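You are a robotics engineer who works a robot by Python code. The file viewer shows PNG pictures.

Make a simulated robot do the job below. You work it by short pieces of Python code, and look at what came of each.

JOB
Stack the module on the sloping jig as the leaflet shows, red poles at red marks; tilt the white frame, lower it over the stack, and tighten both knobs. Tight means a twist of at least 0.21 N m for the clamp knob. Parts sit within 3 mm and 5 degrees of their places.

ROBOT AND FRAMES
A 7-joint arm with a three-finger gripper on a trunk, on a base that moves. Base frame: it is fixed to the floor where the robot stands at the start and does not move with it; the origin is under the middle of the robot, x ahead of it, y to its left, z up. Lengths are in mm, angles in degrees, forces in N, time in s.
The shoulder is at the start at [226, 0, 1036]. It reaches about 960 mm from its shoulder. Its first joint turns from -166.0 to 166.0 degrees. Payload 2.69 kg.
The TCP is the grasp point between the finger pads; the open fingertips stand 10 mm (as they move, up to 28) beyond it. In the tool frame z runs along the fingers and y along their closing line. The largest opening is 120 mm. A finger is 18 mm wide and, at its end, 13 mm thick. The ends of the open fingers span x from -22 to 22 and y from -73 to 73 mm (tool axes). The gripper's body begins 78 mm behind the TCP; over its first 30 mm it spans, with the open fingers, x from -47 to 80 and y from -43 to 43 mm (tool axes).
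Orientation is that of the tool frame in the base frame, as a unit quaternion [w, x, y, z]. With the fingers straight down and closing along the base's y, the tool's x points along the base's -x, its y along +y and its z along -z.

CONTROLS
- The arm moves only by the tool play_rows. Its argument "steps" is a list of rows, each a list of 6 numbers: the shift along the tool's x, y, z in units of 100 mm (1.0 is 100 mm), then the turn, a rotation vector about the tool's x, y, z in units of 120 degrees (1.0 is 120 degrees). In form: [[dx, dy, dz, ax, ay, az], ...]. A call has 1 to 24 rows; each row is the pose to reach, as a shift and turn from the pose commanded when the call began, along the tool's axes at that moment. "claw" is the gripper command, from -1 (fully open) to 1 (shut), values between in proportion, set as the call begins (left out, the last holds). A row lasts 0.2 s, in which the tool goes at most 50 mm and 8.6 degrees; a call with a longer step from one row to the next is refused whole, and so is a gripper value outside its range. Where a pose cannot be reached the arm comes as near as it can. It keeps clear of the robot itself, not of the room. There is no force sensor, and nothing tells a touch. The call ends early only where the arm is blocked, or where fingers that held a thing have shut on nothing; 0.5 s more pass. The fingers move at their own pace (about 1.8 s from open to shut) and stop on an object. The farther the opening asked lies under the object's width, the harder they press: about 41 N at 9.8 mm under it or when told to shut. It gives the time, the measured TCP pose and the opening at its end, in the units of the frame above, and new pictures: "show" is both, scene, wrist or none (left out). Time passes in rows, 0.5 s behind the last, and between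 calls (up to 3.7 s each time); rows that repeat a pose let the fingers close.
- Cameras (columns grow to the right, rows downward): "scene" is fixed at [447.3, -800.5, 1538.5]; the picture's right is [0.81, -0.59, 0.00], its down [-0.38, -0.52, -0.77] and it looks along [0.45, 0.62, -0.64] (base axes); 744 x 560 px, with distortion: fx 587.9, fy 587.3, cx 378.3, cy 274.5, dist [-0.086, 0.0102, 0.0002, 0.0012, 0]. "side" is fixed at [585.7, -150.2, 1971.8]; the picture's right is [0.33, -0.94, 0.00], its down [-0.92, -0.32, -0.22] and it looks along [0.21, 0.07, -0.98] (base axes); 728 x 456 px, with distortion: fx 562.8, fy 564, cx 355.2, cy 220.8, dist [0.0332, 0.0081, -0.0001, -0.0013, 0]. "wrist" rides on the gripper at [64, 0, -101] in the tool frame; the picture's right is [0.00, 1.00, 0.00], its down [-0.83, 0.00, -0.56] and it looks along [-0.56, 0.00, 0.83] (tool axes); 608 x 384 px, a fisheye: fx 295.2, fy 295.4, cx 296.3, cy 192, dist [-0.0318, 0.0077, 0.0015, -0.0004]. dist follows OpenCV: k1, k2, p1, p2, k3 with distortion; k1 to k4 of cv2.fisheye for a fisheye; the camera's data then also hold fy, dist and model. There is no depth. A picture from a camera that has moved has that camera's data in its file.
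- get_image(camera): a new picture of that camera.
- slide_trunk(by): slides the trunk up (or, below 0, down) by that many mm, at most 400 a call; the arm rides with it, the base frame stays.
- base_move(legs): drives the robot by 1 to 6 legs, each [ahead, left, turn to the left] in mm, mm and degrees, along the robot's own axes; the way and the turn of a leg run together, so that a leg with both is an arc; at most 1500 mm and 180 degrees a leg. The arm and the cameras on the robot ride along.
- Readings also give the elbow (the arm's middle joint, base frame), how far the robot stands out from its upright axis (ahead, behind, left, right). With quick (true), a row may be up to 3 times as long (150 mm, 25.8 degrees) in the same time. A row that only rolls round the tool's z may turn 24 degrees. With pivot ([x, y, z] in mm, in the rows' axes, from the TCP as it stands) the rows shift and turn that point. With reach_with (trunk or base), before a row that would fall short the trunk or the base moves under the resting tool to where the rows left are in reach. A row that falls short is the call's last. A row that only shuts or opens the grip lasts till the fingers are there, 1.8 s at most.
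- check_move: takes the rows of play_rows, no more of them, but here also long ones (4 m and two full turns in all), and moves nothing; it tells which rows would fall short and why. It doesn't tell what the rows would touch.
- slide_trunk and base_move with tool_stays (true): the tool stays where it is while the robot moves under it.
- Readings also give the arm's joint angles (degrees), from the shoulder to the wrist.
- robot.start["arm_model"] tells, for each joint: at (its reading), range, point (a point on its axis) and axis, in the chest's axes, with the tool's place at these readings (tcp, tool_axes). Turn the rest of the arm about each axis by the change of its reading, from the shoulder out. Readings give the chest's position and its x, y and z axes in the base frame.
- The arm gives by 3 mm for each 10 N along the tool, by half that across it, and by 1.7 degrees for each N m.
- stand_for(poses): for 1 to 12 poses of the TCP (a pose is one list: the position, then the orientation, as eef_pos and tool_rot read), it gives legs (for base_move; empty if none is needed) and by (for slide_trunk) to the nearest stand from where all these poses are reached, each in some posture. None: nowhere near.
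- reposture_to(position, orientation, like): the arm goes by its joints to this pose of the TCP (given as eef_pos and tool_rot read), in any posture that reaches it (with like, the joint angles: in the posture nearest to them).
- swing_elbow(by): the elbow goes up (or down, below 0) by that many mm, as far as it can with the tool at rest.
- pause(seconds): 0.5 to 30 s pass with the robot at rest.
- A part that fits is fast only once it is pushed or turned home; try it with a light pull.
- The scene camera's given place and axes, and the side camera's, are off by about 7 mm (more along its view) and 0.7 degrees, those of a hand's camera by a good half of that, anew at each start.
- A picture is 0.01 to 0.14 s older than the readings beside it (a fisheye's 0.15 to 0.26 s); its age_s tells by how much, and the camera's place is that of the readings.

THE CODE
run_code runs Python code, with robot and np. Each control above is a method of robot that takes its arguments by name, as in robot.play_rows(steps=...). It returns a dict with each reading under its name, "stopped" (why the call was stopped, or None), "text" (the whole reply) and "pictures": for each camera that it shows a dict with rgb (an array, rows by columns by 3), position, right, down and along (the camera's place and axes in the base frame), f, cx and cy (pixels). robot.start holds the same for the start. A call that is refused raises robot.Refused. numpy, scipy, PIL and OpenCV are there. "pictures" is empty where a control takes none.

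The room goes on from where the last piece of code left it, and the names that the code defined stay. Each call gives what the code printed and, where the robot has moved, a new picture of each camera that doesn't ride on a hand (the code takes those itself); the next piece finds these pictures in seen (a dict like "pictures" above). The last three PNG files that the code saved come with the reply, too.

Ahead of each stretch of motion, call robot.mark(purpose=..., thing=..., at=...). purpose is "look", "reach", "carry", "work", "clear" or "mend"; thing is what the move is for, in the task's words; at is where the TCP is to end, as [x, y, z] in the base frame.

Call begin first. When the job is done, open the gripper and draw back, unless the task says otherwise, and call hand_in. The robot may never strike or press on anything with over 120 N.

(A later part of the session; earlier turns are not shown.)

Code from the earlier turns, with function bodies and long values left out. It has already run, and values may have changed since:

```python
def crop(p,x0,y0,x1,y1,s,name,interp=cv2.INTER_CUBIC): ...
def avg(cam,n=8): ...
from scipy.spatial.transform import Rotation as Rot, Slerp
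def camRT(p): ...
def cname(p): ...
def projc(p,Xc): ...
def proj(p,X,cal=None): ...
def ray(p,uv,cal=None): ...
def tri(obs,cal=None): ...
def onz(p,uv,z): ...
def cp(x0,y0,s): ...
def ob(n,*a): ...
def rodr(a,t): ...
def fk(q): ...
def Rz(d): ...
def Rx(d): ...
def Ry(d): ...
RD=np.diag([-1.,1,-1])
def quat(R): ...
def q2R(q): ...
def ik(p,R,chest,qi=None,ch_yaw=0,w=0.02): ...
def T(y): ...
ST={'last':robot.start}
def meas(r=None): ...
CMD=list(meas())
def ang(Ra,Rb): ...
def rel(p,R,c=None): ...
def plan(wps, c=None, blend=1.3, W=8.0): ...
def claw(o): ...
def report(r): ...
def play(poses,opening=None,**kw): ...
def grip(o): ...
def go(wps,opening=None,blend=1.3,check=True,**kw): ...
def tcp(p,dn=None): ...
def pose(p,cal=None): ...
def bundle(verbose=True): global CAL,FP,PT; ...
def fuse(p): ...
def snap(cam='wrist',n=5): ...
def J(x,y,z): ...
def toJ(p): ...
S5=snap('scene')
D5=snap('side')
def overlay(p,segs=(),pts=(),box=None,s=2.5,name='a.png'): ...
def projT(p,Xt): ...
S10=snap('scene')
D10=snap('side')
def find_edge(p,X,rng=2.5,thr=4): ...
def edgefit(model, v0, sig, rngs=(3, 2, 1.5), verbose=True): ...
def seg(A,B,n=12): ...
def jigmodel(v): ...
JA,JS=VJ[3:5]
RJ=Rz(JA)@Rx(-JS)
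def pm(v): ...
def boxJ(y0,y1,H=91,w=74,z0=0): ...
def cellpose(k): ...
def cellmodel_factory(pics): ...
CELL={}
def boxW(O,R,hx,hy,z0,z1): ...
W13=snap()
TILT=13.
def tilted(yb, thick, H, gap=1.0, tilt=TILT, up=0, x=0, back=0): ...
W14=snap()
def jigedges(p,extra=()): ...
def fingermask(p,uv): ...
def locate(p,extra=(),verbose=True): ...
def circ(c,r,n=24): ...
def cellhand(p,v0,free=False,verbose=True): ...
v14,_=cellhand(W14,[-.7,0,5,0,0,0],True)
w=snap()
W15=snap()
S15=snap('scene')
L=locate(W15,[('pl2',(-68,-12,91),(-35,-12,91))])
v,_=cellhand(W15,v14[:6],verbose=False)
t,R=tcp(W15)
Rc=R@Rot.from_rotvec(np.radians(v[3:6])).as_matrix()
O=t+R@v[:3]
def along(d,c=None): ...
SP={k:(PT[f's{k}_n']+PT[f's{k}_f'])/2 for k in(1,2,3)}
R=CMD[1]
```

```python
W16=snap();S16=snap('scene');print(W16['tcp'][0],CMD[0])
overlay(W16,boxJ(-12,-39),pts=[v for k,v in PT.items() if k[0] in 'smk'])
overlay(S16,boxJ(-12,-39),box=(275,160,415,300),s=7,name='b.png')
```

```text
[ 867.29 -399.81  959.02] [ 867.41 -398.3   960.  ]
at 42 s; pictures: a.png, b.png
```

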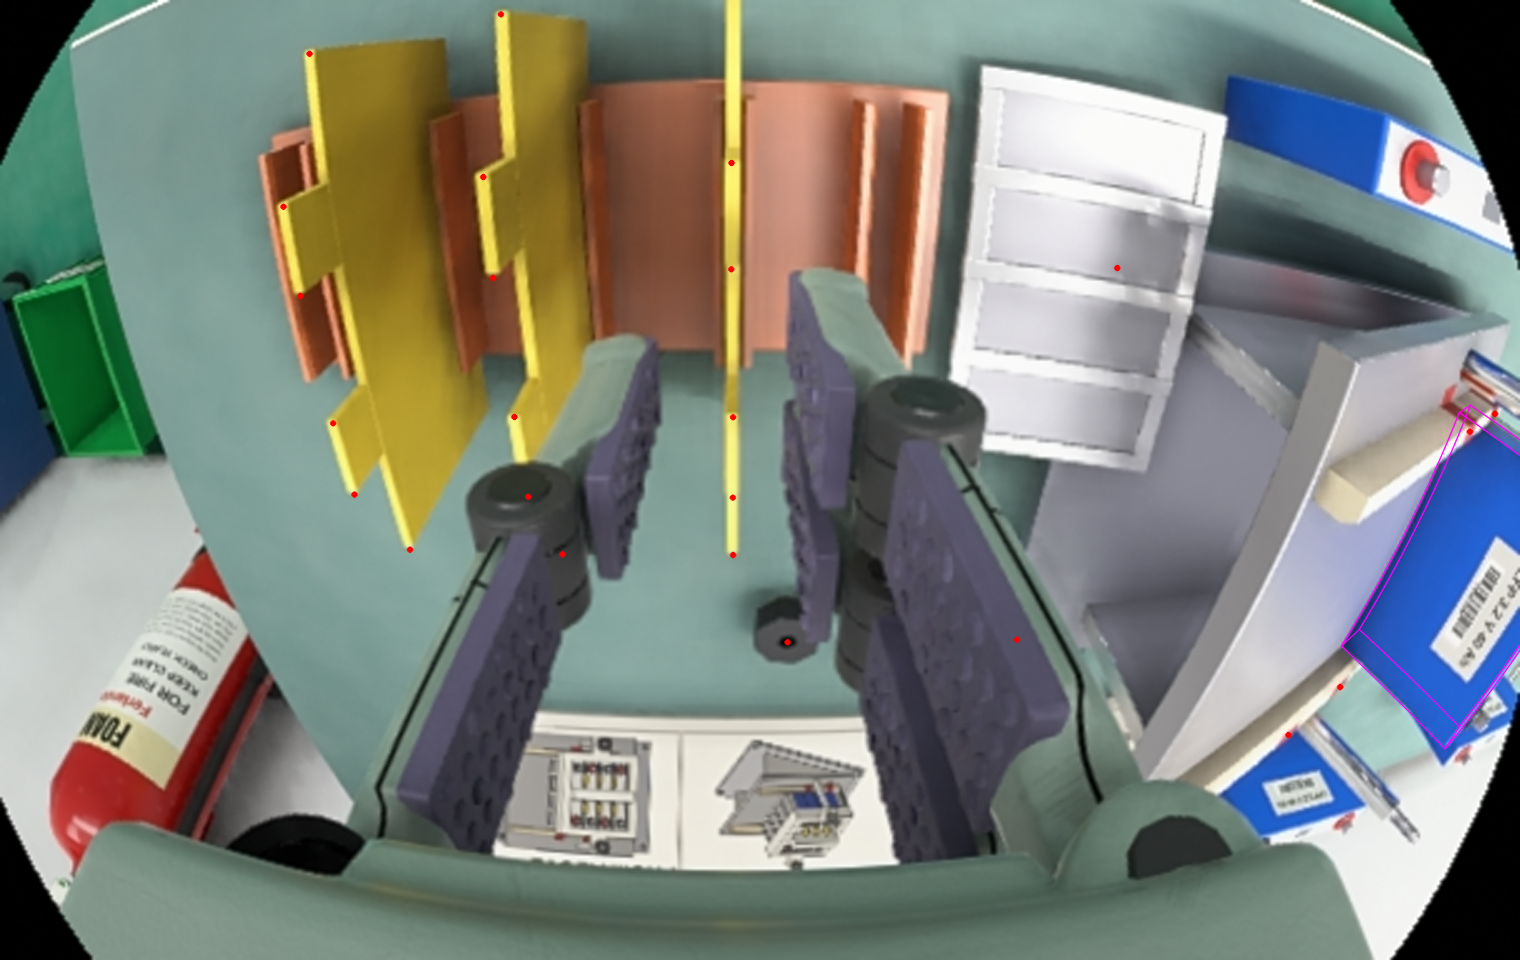

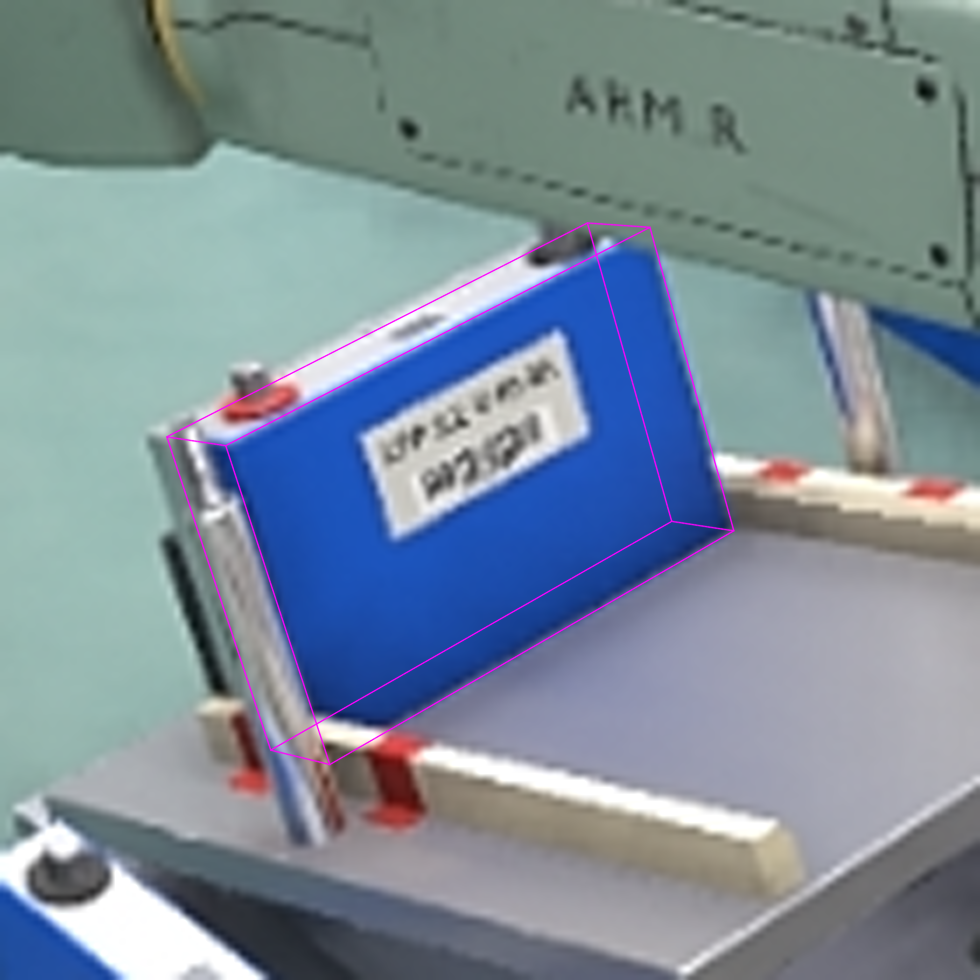

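```python
CMD[0]=CMD[0]+np.array([0,-1.2,-.8])
s=SP[1]
go([([s[0],s[1],905],T(8.4),25)],opening=16,blend=1.8)
grip(0)
W17=snap();print(W17['tcp'][0]);Hs=W17['tcp'][0][2]-803.6;xo=(Rz(8.4).T@(W17['tcp'][0]-s))[0];print(Hs,xo)
hp=tilted(-39,3,Hs,up=30,back=8,x=xo,tilt=14)
robot.mark(purpose='carry',thing='first spacer',at=list(tilted(-39,3,Hs,tilt=14)[0]))
go([([s[0],s[1],938],T(8.4),12),([s[0]+3,s[1]+5,1020],T(8.4),34),([910,-320,1078],T(8.4),38),([943,-180,1080],Rz(JA)@Rx(-4)@RD,38),(tilted(-39,3,Hs,up=75,back=25,tilt=14)[0],hp[1],34),(*hp,24)],blend=1.8)
```

```text
t 43.2 stop None pos [ 867.1 -397.3  904.9] err [-0.31  1.   -0.1 ] rot err [ 0.    0.   -0.09] open 15.5 q [-14.6, 102.8, 88.4, 86.2, -102.7, -92.4, -80.5] elb [726.5, -66.6, 1117.3] chest [276.4, -121.0, 1037.7]
t 44.2 stop None pos [ 867.1 -397.2  905. ] err [-0.31  1.1   0.  ] rot err [-0.11 -0.12 -0.09] open 3.2 q [-14.6, 102.8, 88.4, 86.2, -102.7, -92.4, -80.5] elb [726.5, -66.6, 1117.3] chest [276.3, -120.9, 1037.7]
[ 867.64 -398.25  904.77]
101.17327090173274 0.24248229539479282
t 48.6 stop None pos [918.6 -38.8 994. ] err [-0.18  0.63 -0.55] rot err [-0.19 -0.18 -0.04] open 3.2 q [-54.6, 102.1, 74.5, 84.1, -105.9, -101.8, -42.7] elb [605.1, 145.0, 1120.1] chest [275.9, -122.1, 1033.9]
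at 49 s; pictures: scene, side
```

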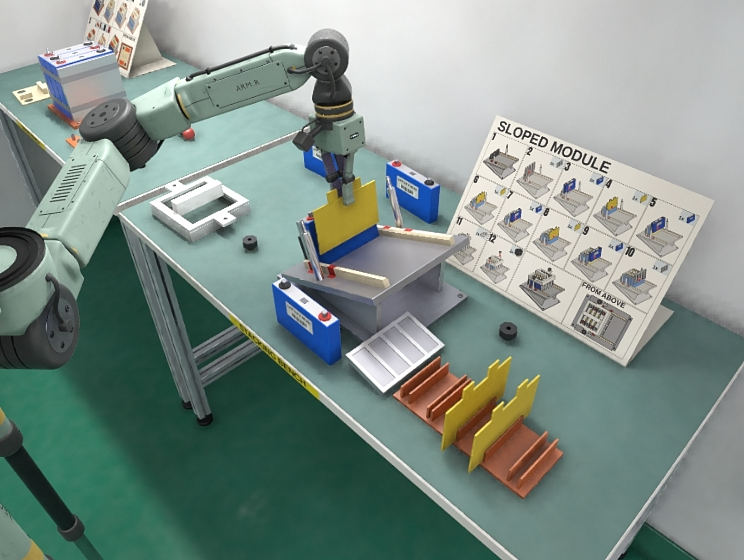

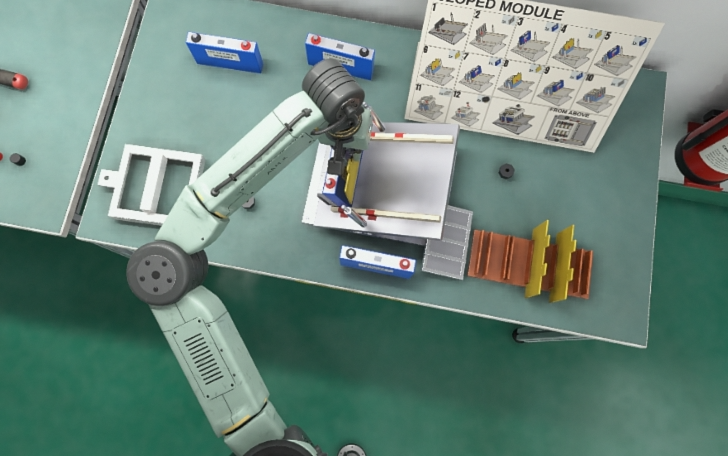

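```python
def hovercheck(yb,thick,top,H,xo=0,ref=None):
    global W,S
    W=snap();S=snap('scene');print('read',toJ(W['tcp'][0])-toJ(CMD[0]))
    L=locate(W,verbose=False);t,R=tcp(W)
    B=boxW(t+R@np.array([xo,0,0]),R,74,thick/2,top,H)
    overlay(W,[X for n,p,X in L]+[(J(-74,yb,91),J(74,yb,91))]+boxW(t+R@np.array([xo,0,0]),R,74,thick/2,top,top+.01),s=2)
    overlay(S,B,box=(285,150,435,300),s=7,name='b.png')
    if ref is not None: crop(np.hstack([w['rgb'][0:320,220:370] for w in (ref,W)]),0,0,300,320,3,'c.png')
    return RJ.T@(t-CMD[0])
e=hovercheck(-39,3,Hs-90,Hs,xo,W17)
```

```text
read [ 0.07  0.01 -0.65]
fit [-0.4   0.22  2.91 -0.02  0.05  0.02] sd [0.26 0.27 0.29 0.09 0.09 0.08]
tcp in jig [ -0.05 -74.7  130.7 ] minus cmd [-0.29 -0.77  2.17] rot [-0.25 -0.15 -0.15]
at 49 s; pictures: a.png, b.png, c.png
```

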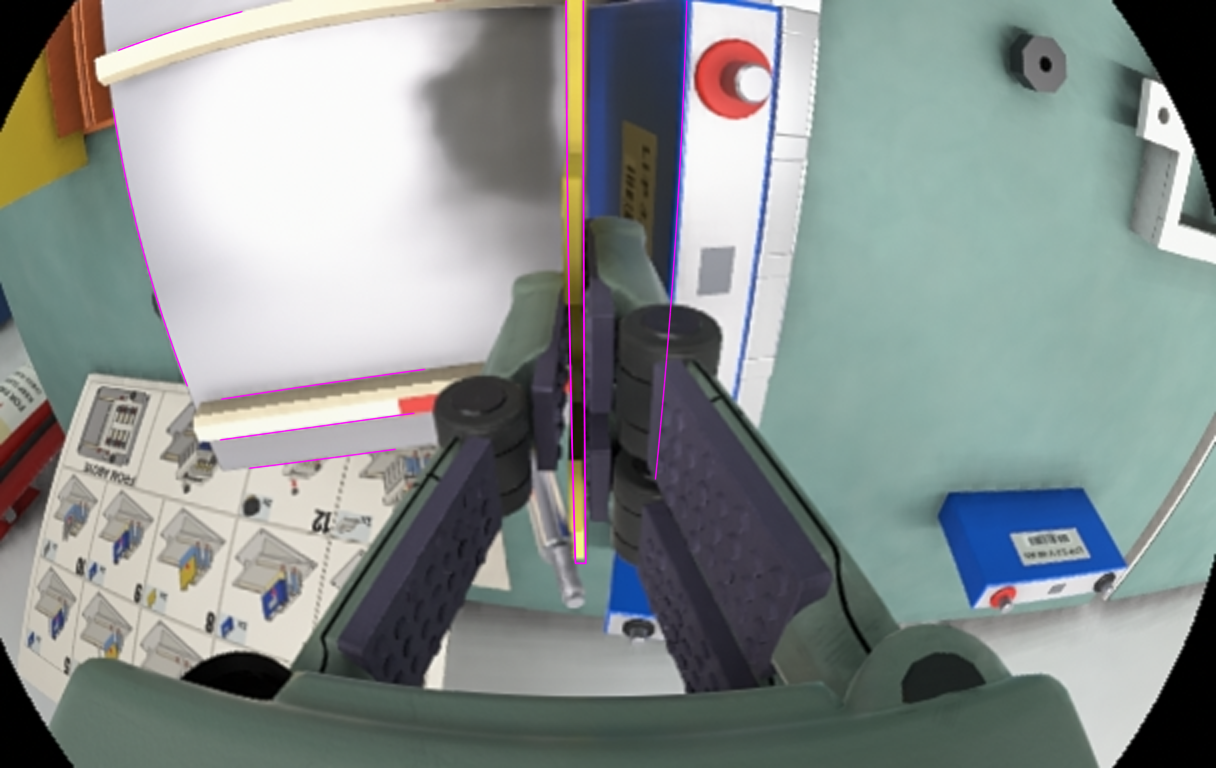

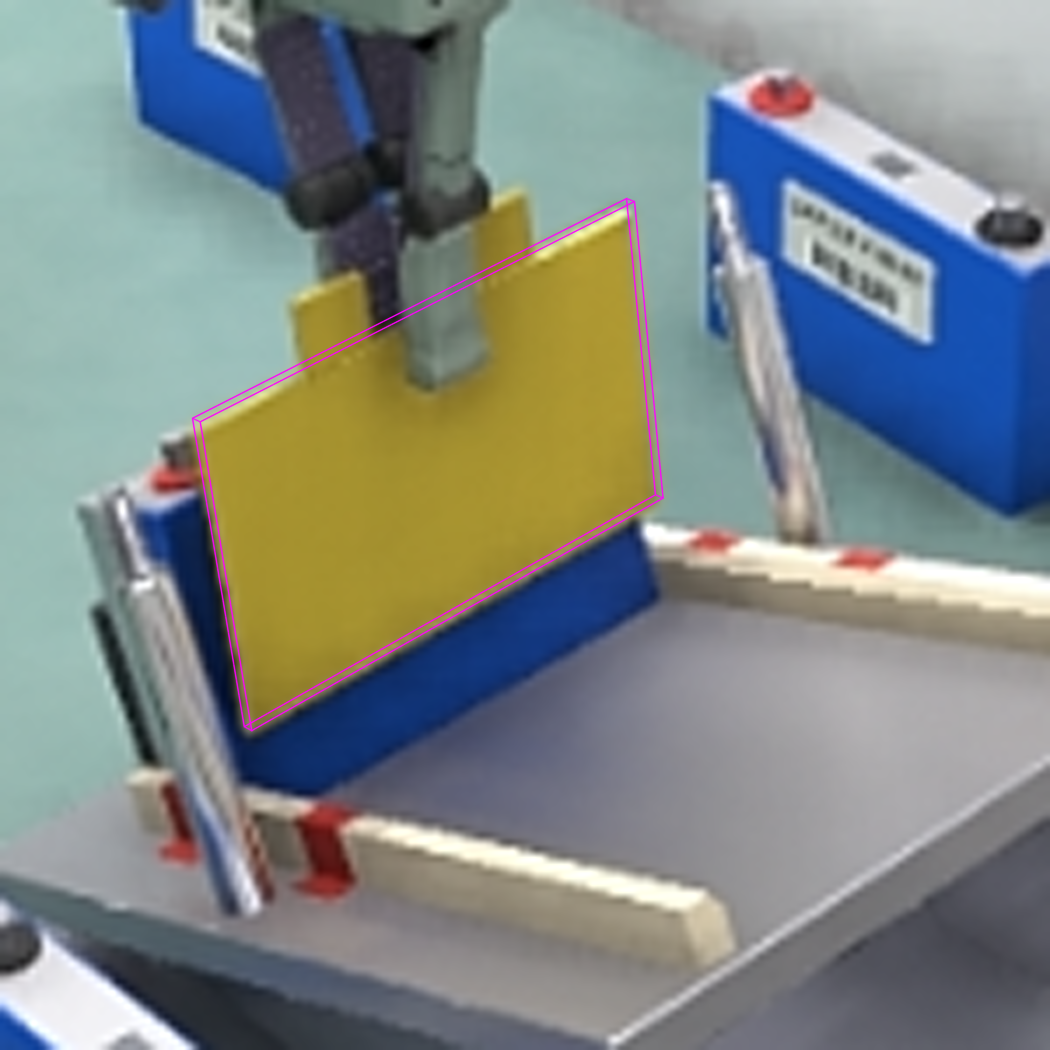

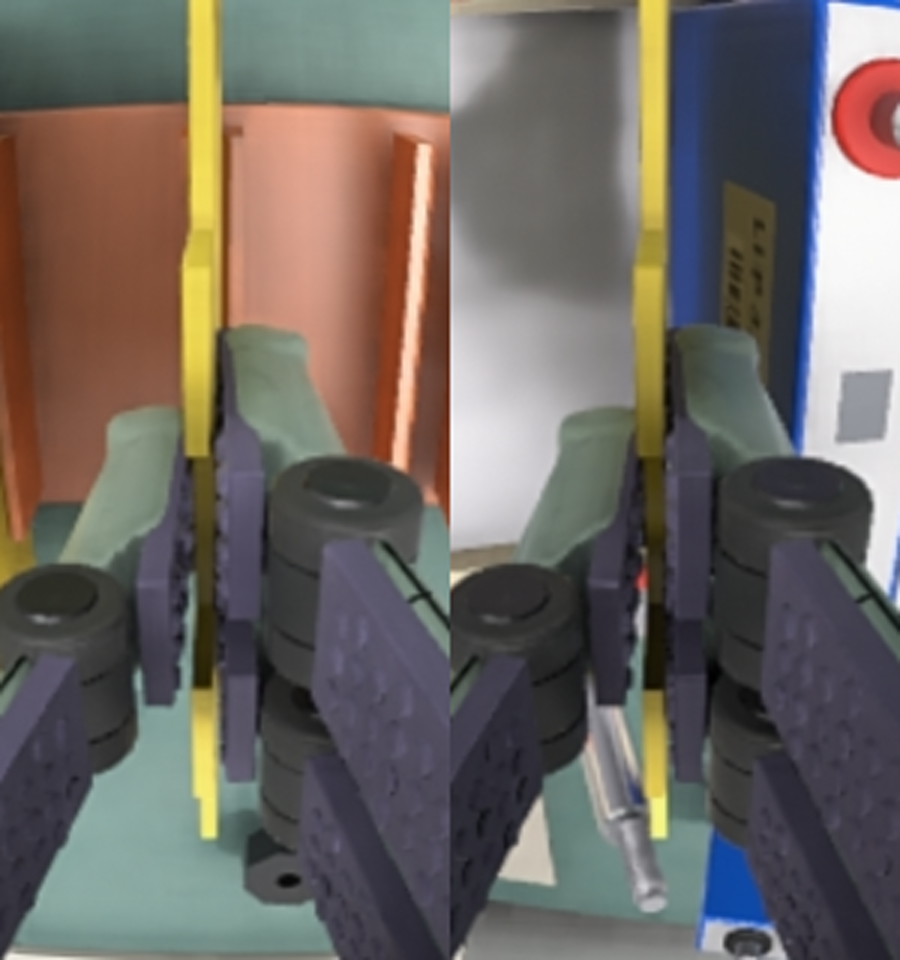

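```python
def setdown(yb,thick,H,x=0,tilt=TILT,gap=1.,press=.5):
    kw=dict(x=x,tilt=tilt,gap=gap)
    go([(*tilted(yb,thick,H,up=19,back=2,**kw),10),(*tilted(yb,thick,H,up=5,back=.7,**kw),8),(*tilted(yb,thick,H,up=-press,**kw),4)],blend=1.2)
    w=snap(n=1);e=toJ(w['tcp'][0])-toJ(CMD[0]);print('set down, off by',e);assert e[2]<3.5 and abs(e[0])<3
def drawout(depth):
    R=CMD[1];go([(along([0,.5,-(depth-6)]),R,9),(along([0,2,-(depth+6)]),R,6),(along([0,2,-70]),R,25)],blend=1.2)
CMD[0]=CMD[0]+RJ@np.array([.3,-.4,0])
setdown(-39,3,Hs,xo,14,gap=.8)
robot.mark(purpose='clear',thing='first spacer',at=list(along([0,0,-70])))
grip(12.5)
R=CMD[1];c=CELL['D']
go([(along([0,0,-28]),R,12),(along([0,1,-42]),R,8),(along([0,0,-70]),R,25)],blend=1.2)
robot.mark(purpose='reach',thing='second cell',at=[c[0],c[1],894])
go([([850,-110,1045],T(-30)),([772,-146,1010],T(-72)),([c[0],c[1],945],T(c[3]-180),25)],opening=42,blend=1.8)
```

```text
t 50.3 stop None pos [918.1 -40.8 963.8] err [-1.17  1.8   0.67] rot err [ 0.25 -0.02  0.07] open 3.2 q [-55.2, 99.3, 75.7, 86.4, -103.9, -99.8, -43.4] elb [605.9, 150.2, 1098.8] chest [275.9, -122.1, 1033.9]
set down, off by [-0.85  0.91  1.44]
t 50.8 stop None pos [918.1 -40.8 963.7] err [-1.17  1.8   0.57] rot err [ 0.25 -0.02  0.07] open 12.0 q [-55.1, 99.2, 75.7, 86.3, -103.9, -99.9, -43.3] elb [605.9, 150.2, 1098.8] chest [275.8, -122.1, 1033.9]
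t 52.6 stop None pos [ 917.3  -34.7 1033.9] err [-0.69 -0.38  1.27] rot err [ 0.25 -0.02  0.07] open 12.0 q [-53.6, 104.4, 71.7, 80.1, -107.5, -105.5, -41.5] elb [613.0, 137.4, 1140.3] chest [276.0, -121.5, 1036.8]
t 55.9 stop None pos [ 762.9 -146.5  944.4] err [-1.17  0.73 -0.6 ] rot err [-0.08 -0.09  0.1 ] open 41.9 q [-59.2, 101.5, 72.9, 121.6, -108.9, -98.0, 16.4] elb [583.3, 160.6, 1118.6] chest [276.1, -121.4, 1036.3]
at 56 s; pictures: scene, side
```

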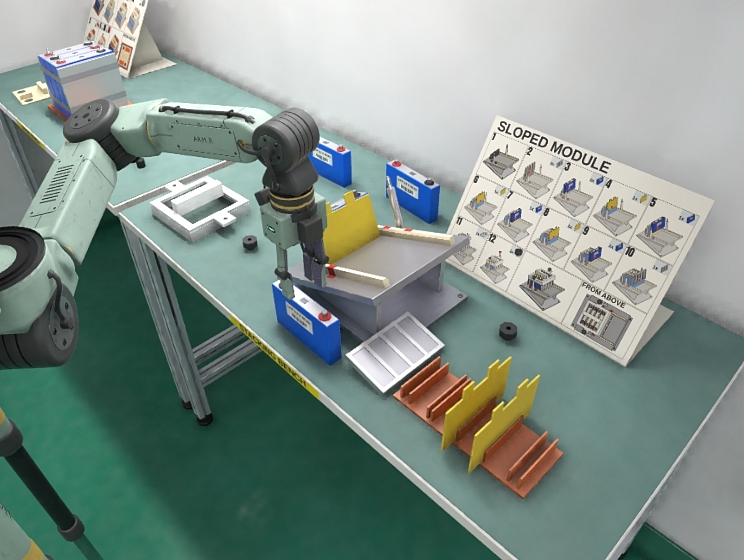

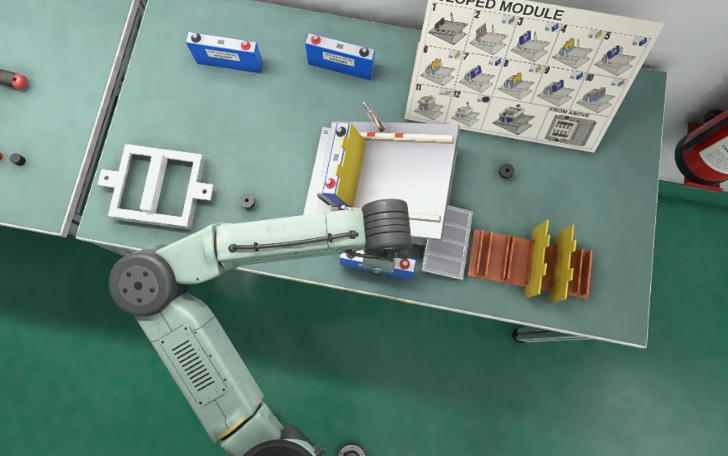

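```python
W18=snap();S=snap('scene');print(W18['tcp'][0]-CMD[0])
overlay(W18,boxW(c[:3],Rz(c[3]),74,13.5,0,-90),pts=[v for k,v in PT.items() if not k.startswith(('p1','p2','s1'))],s=2)
overlay(S,boxJ(-39,-42,90),box=(275,160,415,300),s=7,name='b.png')
D=snap('side');overlay(D,boxJ(-39,-42,90),box=(290,100,420,240),s=7,name='c.png')
```

```text
[-0.47  0.73 -1.22]
at 56 s; pictures: a.png, b.png, c.png
```

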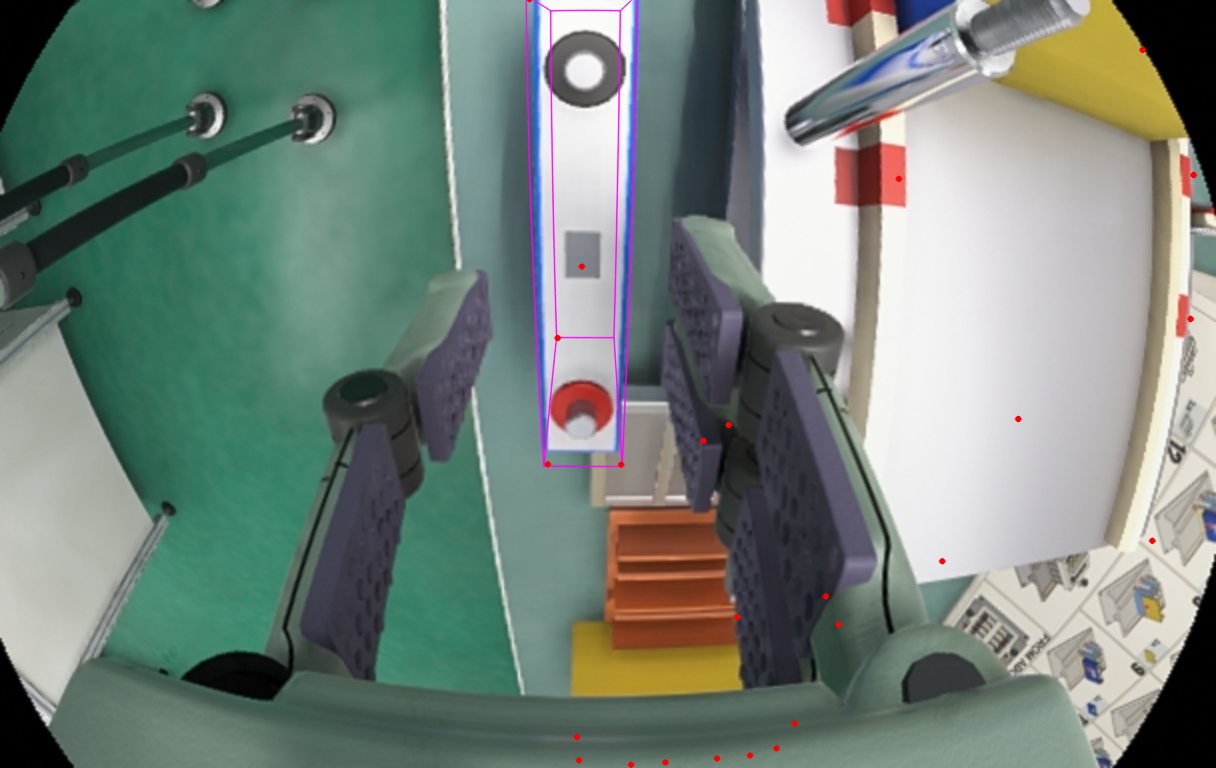

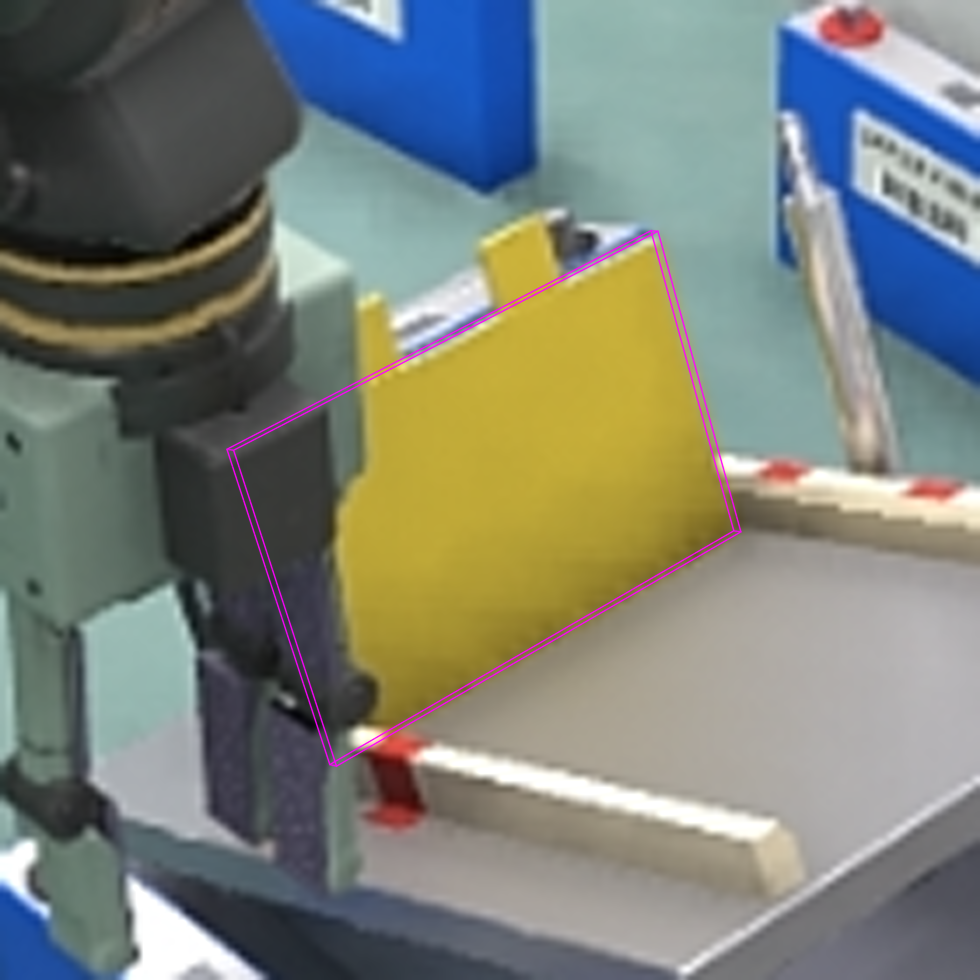

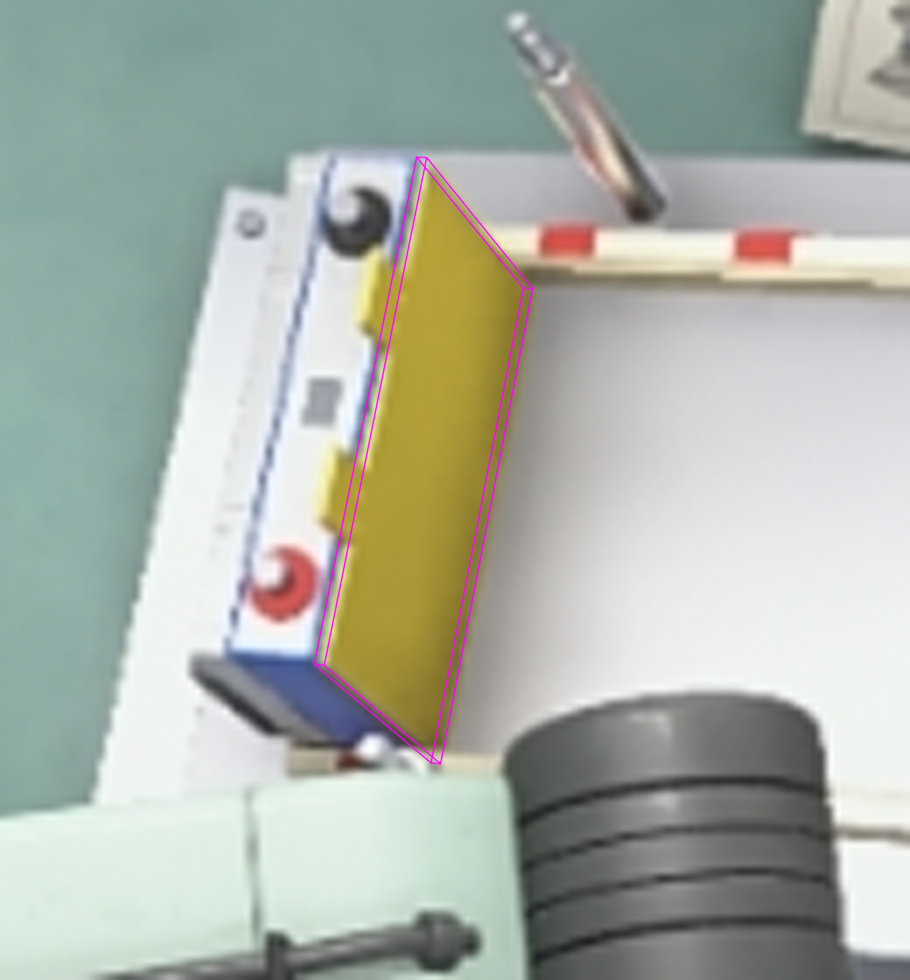

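```python
c5=edgefit(cellmodel_factory([('S',S5),('D',D5)]),CELL['D']+[-.5,3.5,0,0,0,0,0],[3,3,.3,2,.3,.3,.3],rngs=(2,1.5),verbose=False)
c10=edgefit(cellmodel_factory([('S',S10),('D',D10)]),c5,[3,3,.3,2,.3,.3,.3],rngs=(2,1.5),verbose=False)
c18=edgefit(cellmodel_factory([('W',W18)]),c5,[3,3,.3,2,.1,.1,.1],rngs=(2,1.5),verbose=True)
print(CELL['D'],onz(W18,cp(0,0,2)(583,255),890.1))
crop(W18,380,0,560,110,8,'a.png')
```

```text
fit [ 764.01 -147.35  889.07   98.11   73.35   13.09   89.99] sd [0.1  0.14 0.19 0.13 0.12 0.09 0.24]
fit [ 764.05 -147.32  889.02   98.13   73.31   13.13   89.88] sd [0.11 0.15 0.19 0.13 0.12 0.09 0.25]
Wtx:12 0.04±0.17; Wtx:12 -0.05±0.18
fit [ 764.33 -147.29  889.     97.34   73.35   12.36   89.99] sd [0.39 2.98 0.31 0.12 0.1  0.06 0.1 ]
[ 764.07 -147.23  889.05   98.13   73.39   13.08   90.07] [ 764.13 -144.08  890.1 ]
at 56 s; pictures: a.png
```

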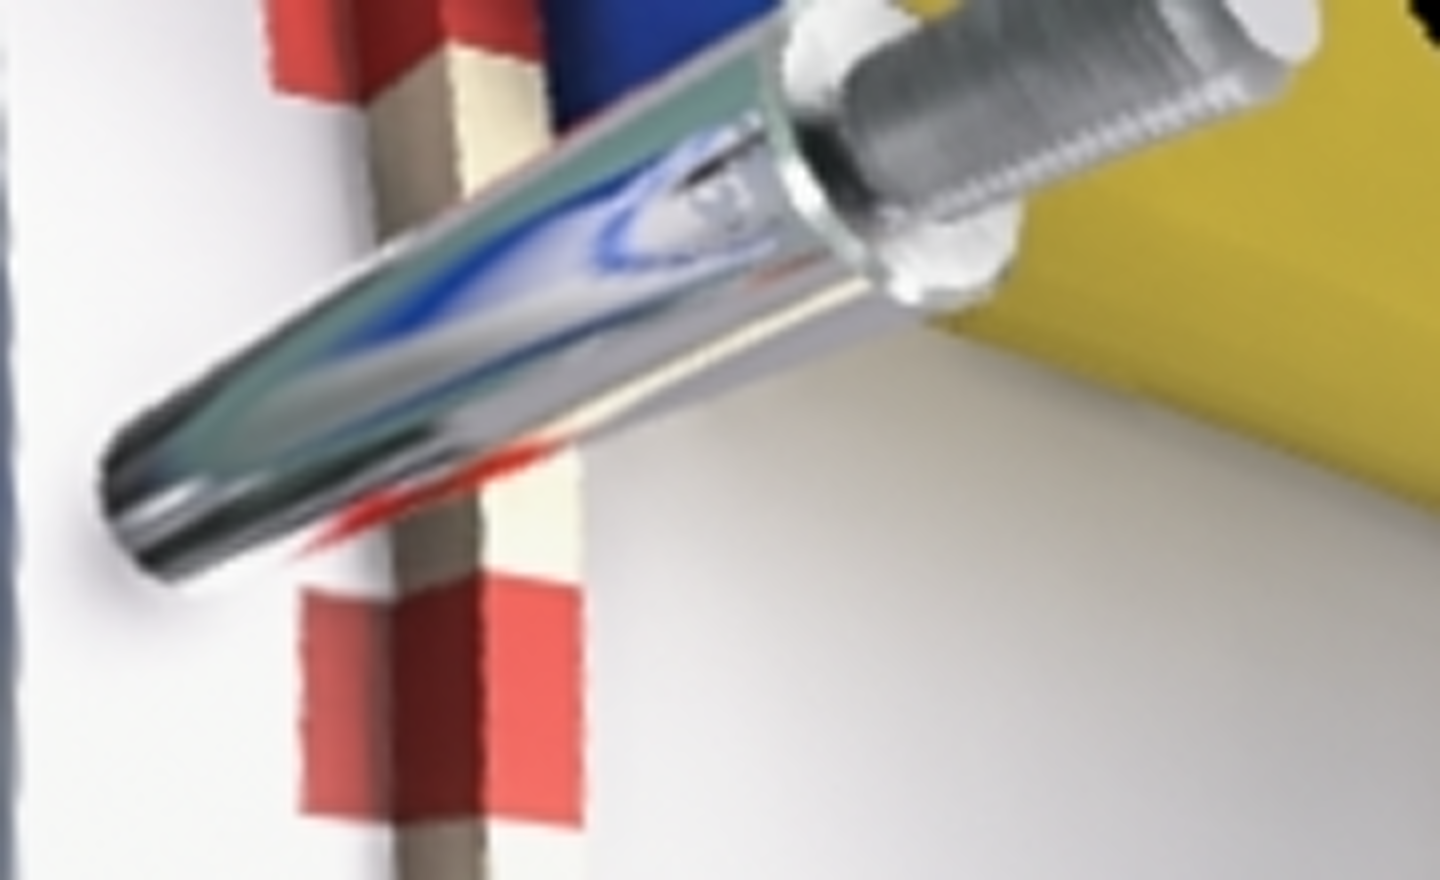

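```python
def rest(n=5):
    r=robot.pause(seconds=0.5);ST['last']=r;return snap(n=n)
W18=rest();print(W18['tcp'][0]-CMD[0])
overlay(W18,boxW(c[:3],Rz(c[3]),74,13.5,0,-90),pts=[v for k,v in PT.items() if not k.startswith(('p1','p2','s1'))],s=2.5)
crop(W18,380,0,580,120,7,'b.png')
```

```text
[-1.87  0.69  0.36]
at 56 s; pictures: scene, side, a.png, b.png
```

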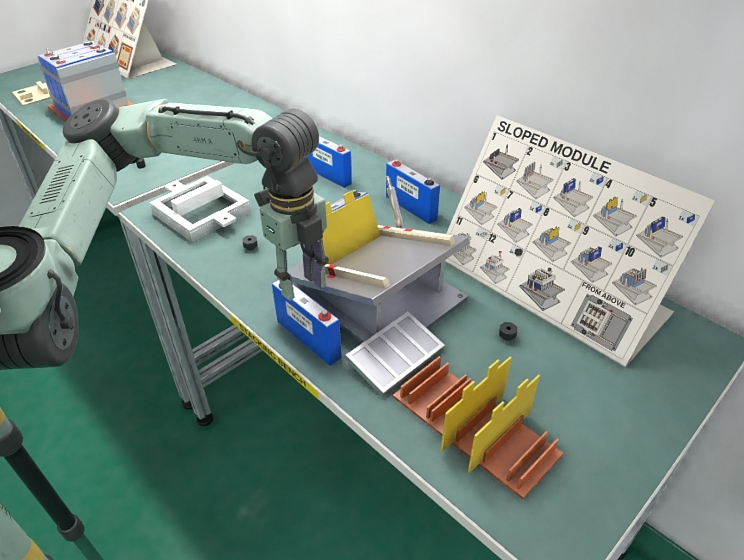

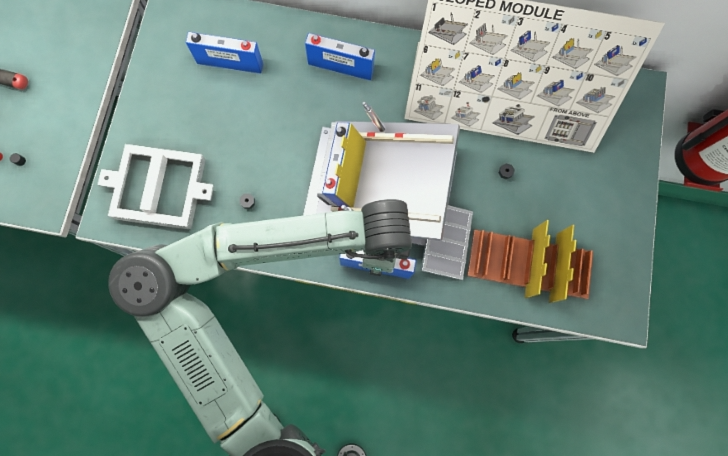

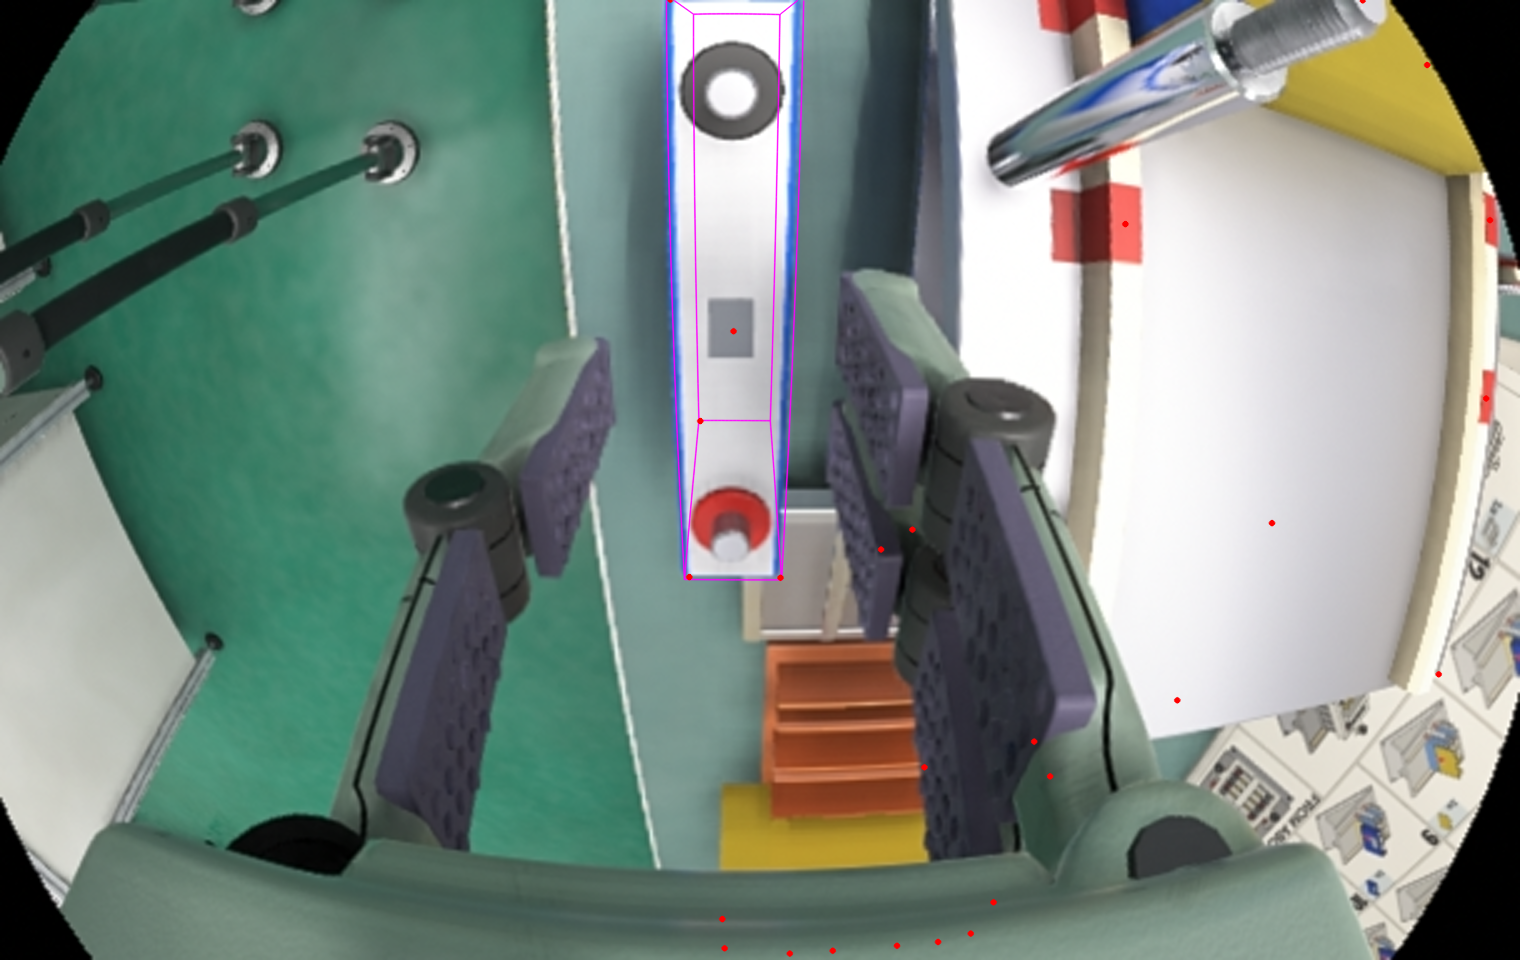

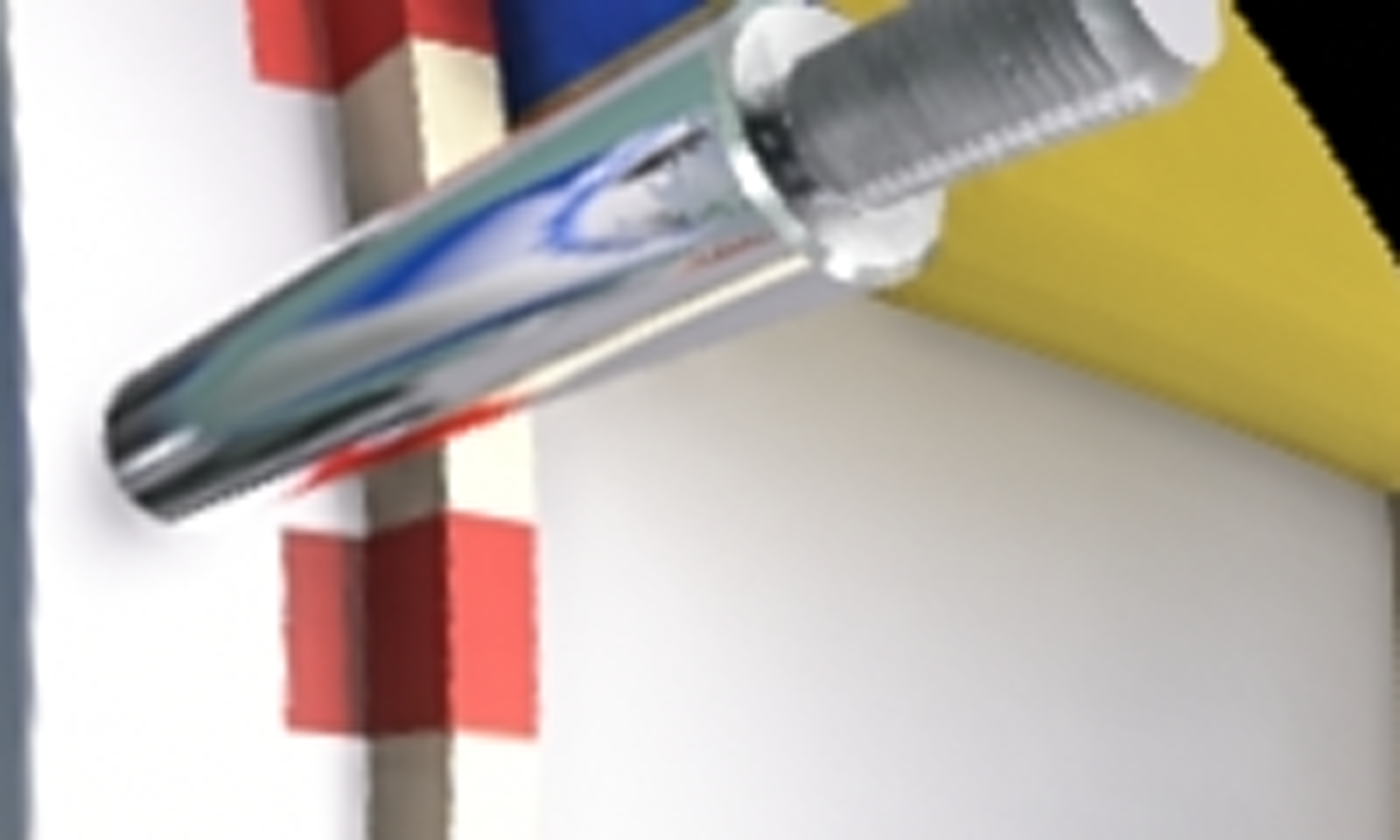

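```python
CMD[0]=CMD[0]+np.array([-1.1,.6,0])
go([([c[0],c[1],893.5],T(c[3]-180),25)],opening=38,blend=1.8)
grip(0)
Wg=snap();print(Wg['tcp'][0])
def cellinhand(p,v0=(0,0,5)):
    t,R=tcp(p)
    def m(v):
        Rp=R@Rot.from_rotvec(np.radians(v[3:6])).as_matrix();O=t+R@v[:3];L=[]
        def e(n,X):L.append((n,p,O+np.array(X)@Rp.T))
        e('t1',circ((v[6],0,-v[8]),v[7])[[0,1,2,3,9,10,11,12,13,14,15,21,22,23]][:4]);e('t1b',circ((v[6],0,-v[8]),v[7])[9:16]);e('t1c',circ((v[6],0,-v[8]),v[7])[21:])
        for s in(1,-1):
            e('vx',seg((s*7.2,-3,-1),(s*7.2,3,-1),5));e('vy',seg((-4,s*5,-1),(4,s*5,-1),5))
        e('end',seg((-73.3,-11,0),(-73.3,-7,0),4));e('end',seg((-73.3,7,0),(-73.3,11,0),4))
        return L
    return m
TP=edgefit(cellinhand(W13),[-.7,-.1,5.25,0,0,.1,51,10.8,3.5],[.05,.3,.05,.01,.01,.3,2,1,.3],rngs=(4,2,1.5))[6:]
def fitcell(p): return edgefit(cellinhand(p),np.r_[0,0,5,0,0,0,TP],[2,1,2,.01,.4,.5,.01,.01,.01],rngs=(5,2,1.5),verbose=False)[:6]
vg=fitcell(Wg);H=vg[2]+90.4
hp=tilted(-42,27,H,up=30,back=8,x=vg[0])
robot.mark(purpose='carry',thing='second cell',at=list(tilted(-42,27,H)[0]))
go([([c[0],c[1],925],T(c[3]-180),16),([c[0],c[1],1055],T(-76),34),([810,-150,1096],T(-50),36),([925,-125,1094],Rz(JA)@Rx(-5)@RD,36),(tilted(-42,27,H,up=85,back=22)[0],hp[1],30),(*hp,24)],blend=1.8)
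def hovercheck(yb,thick,top,H,xo=0,cell=False):
    global W,S,vh
    W=rest();S=snap('scene');print('read',toJ(W['tcp'][0])-toJ(CMD[0]))
    L=locate(W,verbose=False);t,R=tcp(W)
    if cell: vh=fitcell(W)
    overlay(W,[X for n,p,X in L]+[(J(-74,yb,90),J(74,yb,90))]+boxW(t+R@np.array([xo,0,0]),R,74,thick/2,top,top+.01),s=2)
    overlay(S,boxW(t+R@np.array([xo,0,0]),R,74,thick/2,top,H),box=(285,150,445,305),s=6,name='b.png')
    return RJ.T@(t-CMD[0])
e=hovercheck(-42,27,vg[2],H,vg[0],True)
```

```text
t 57.7 stop None pos [ 764.6 -148.1  892.9] err [ 0.53 -0.87 -0.6 ] rot err [-0.08 -0.09 -0.15] open 38.1 q [-59.0, 98.1, 79.2, 123.6, -102.8, -94.3, 15.8] elb [588.2, 162.6, 1095.6] chest [276.0, -121.5, 1036.8]
t 58.6 stop None pos [ 766.  -147.6  893.8] err [ 1.93 -0.37  0.3 ] rot err [ 0.17 -0.15  0.1 ] open 27.4 q [-59.0, 98.1, 79.1, 123.5, -103.0, -94.5, 16.2] elb [588.2, 162.6, 1095.6] chest [275.8, -121.6, 1036.8]
[ 766.2  -147.4   893.69]
t1:4 -0.03±0.54; t1b:2 0.32±0.75; t1c:3 -0.12±0.36; vx:5 0.02±0.05; vy:5 0.13±0.09; vx:5 0.07±0.06; vy:5 -0.15±0.26; end:4 -0.25±0.00; end:4 -0.13±0.00
fit [-0.71 -0.13  5.23  0.   -0.    0.16 52.07 11.39  3.5 ] sd [0.04 0.06 0.05 0.01 0.01 0.16 0.14 0.12 0.3 ]
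fit [ 1.18  0.32  5.86 -0.   -0.38  0.24 52.07 11.39  3.5 ] sd [0.07 0.06 0.16 0.01 0.13 0.16 0.01 0.01 0.01]
t 63.9 stop None pos [923.2 -49.9 998.4] err [1.7  0.96 1.21] rot err [-0.08  0.26  0.05] open 27.4 q [-54.6, 107.1, 79.9, 82.9, -112.3, -96.8, -41.3] elb [603.3, 137.1, 1148.2] chest [276.5, -122.6, 1035.9]
read [ 1.54  0.18 -0.66]
fit [-1.01  0.76  0.24  0.    0.02  0.01] sd [0.28 0.27 0.28 0.09 0.08 0.08]
tcp in jig [  1.84 -84.87 126.71] minus cmd [ 0.66  0.94 -0.11] rot [ 0.23  0.09 -0.06]
fit [ 1.27  0.3   5.79  0.   -0.16  0.02 52.07 11.39  3.5 ] sd [0.07 0.06 0.16 0.01 0.15 0.17 0.01 0.01 0.01]
at 64 s; pictures: scene, side, a.png, b.png
```

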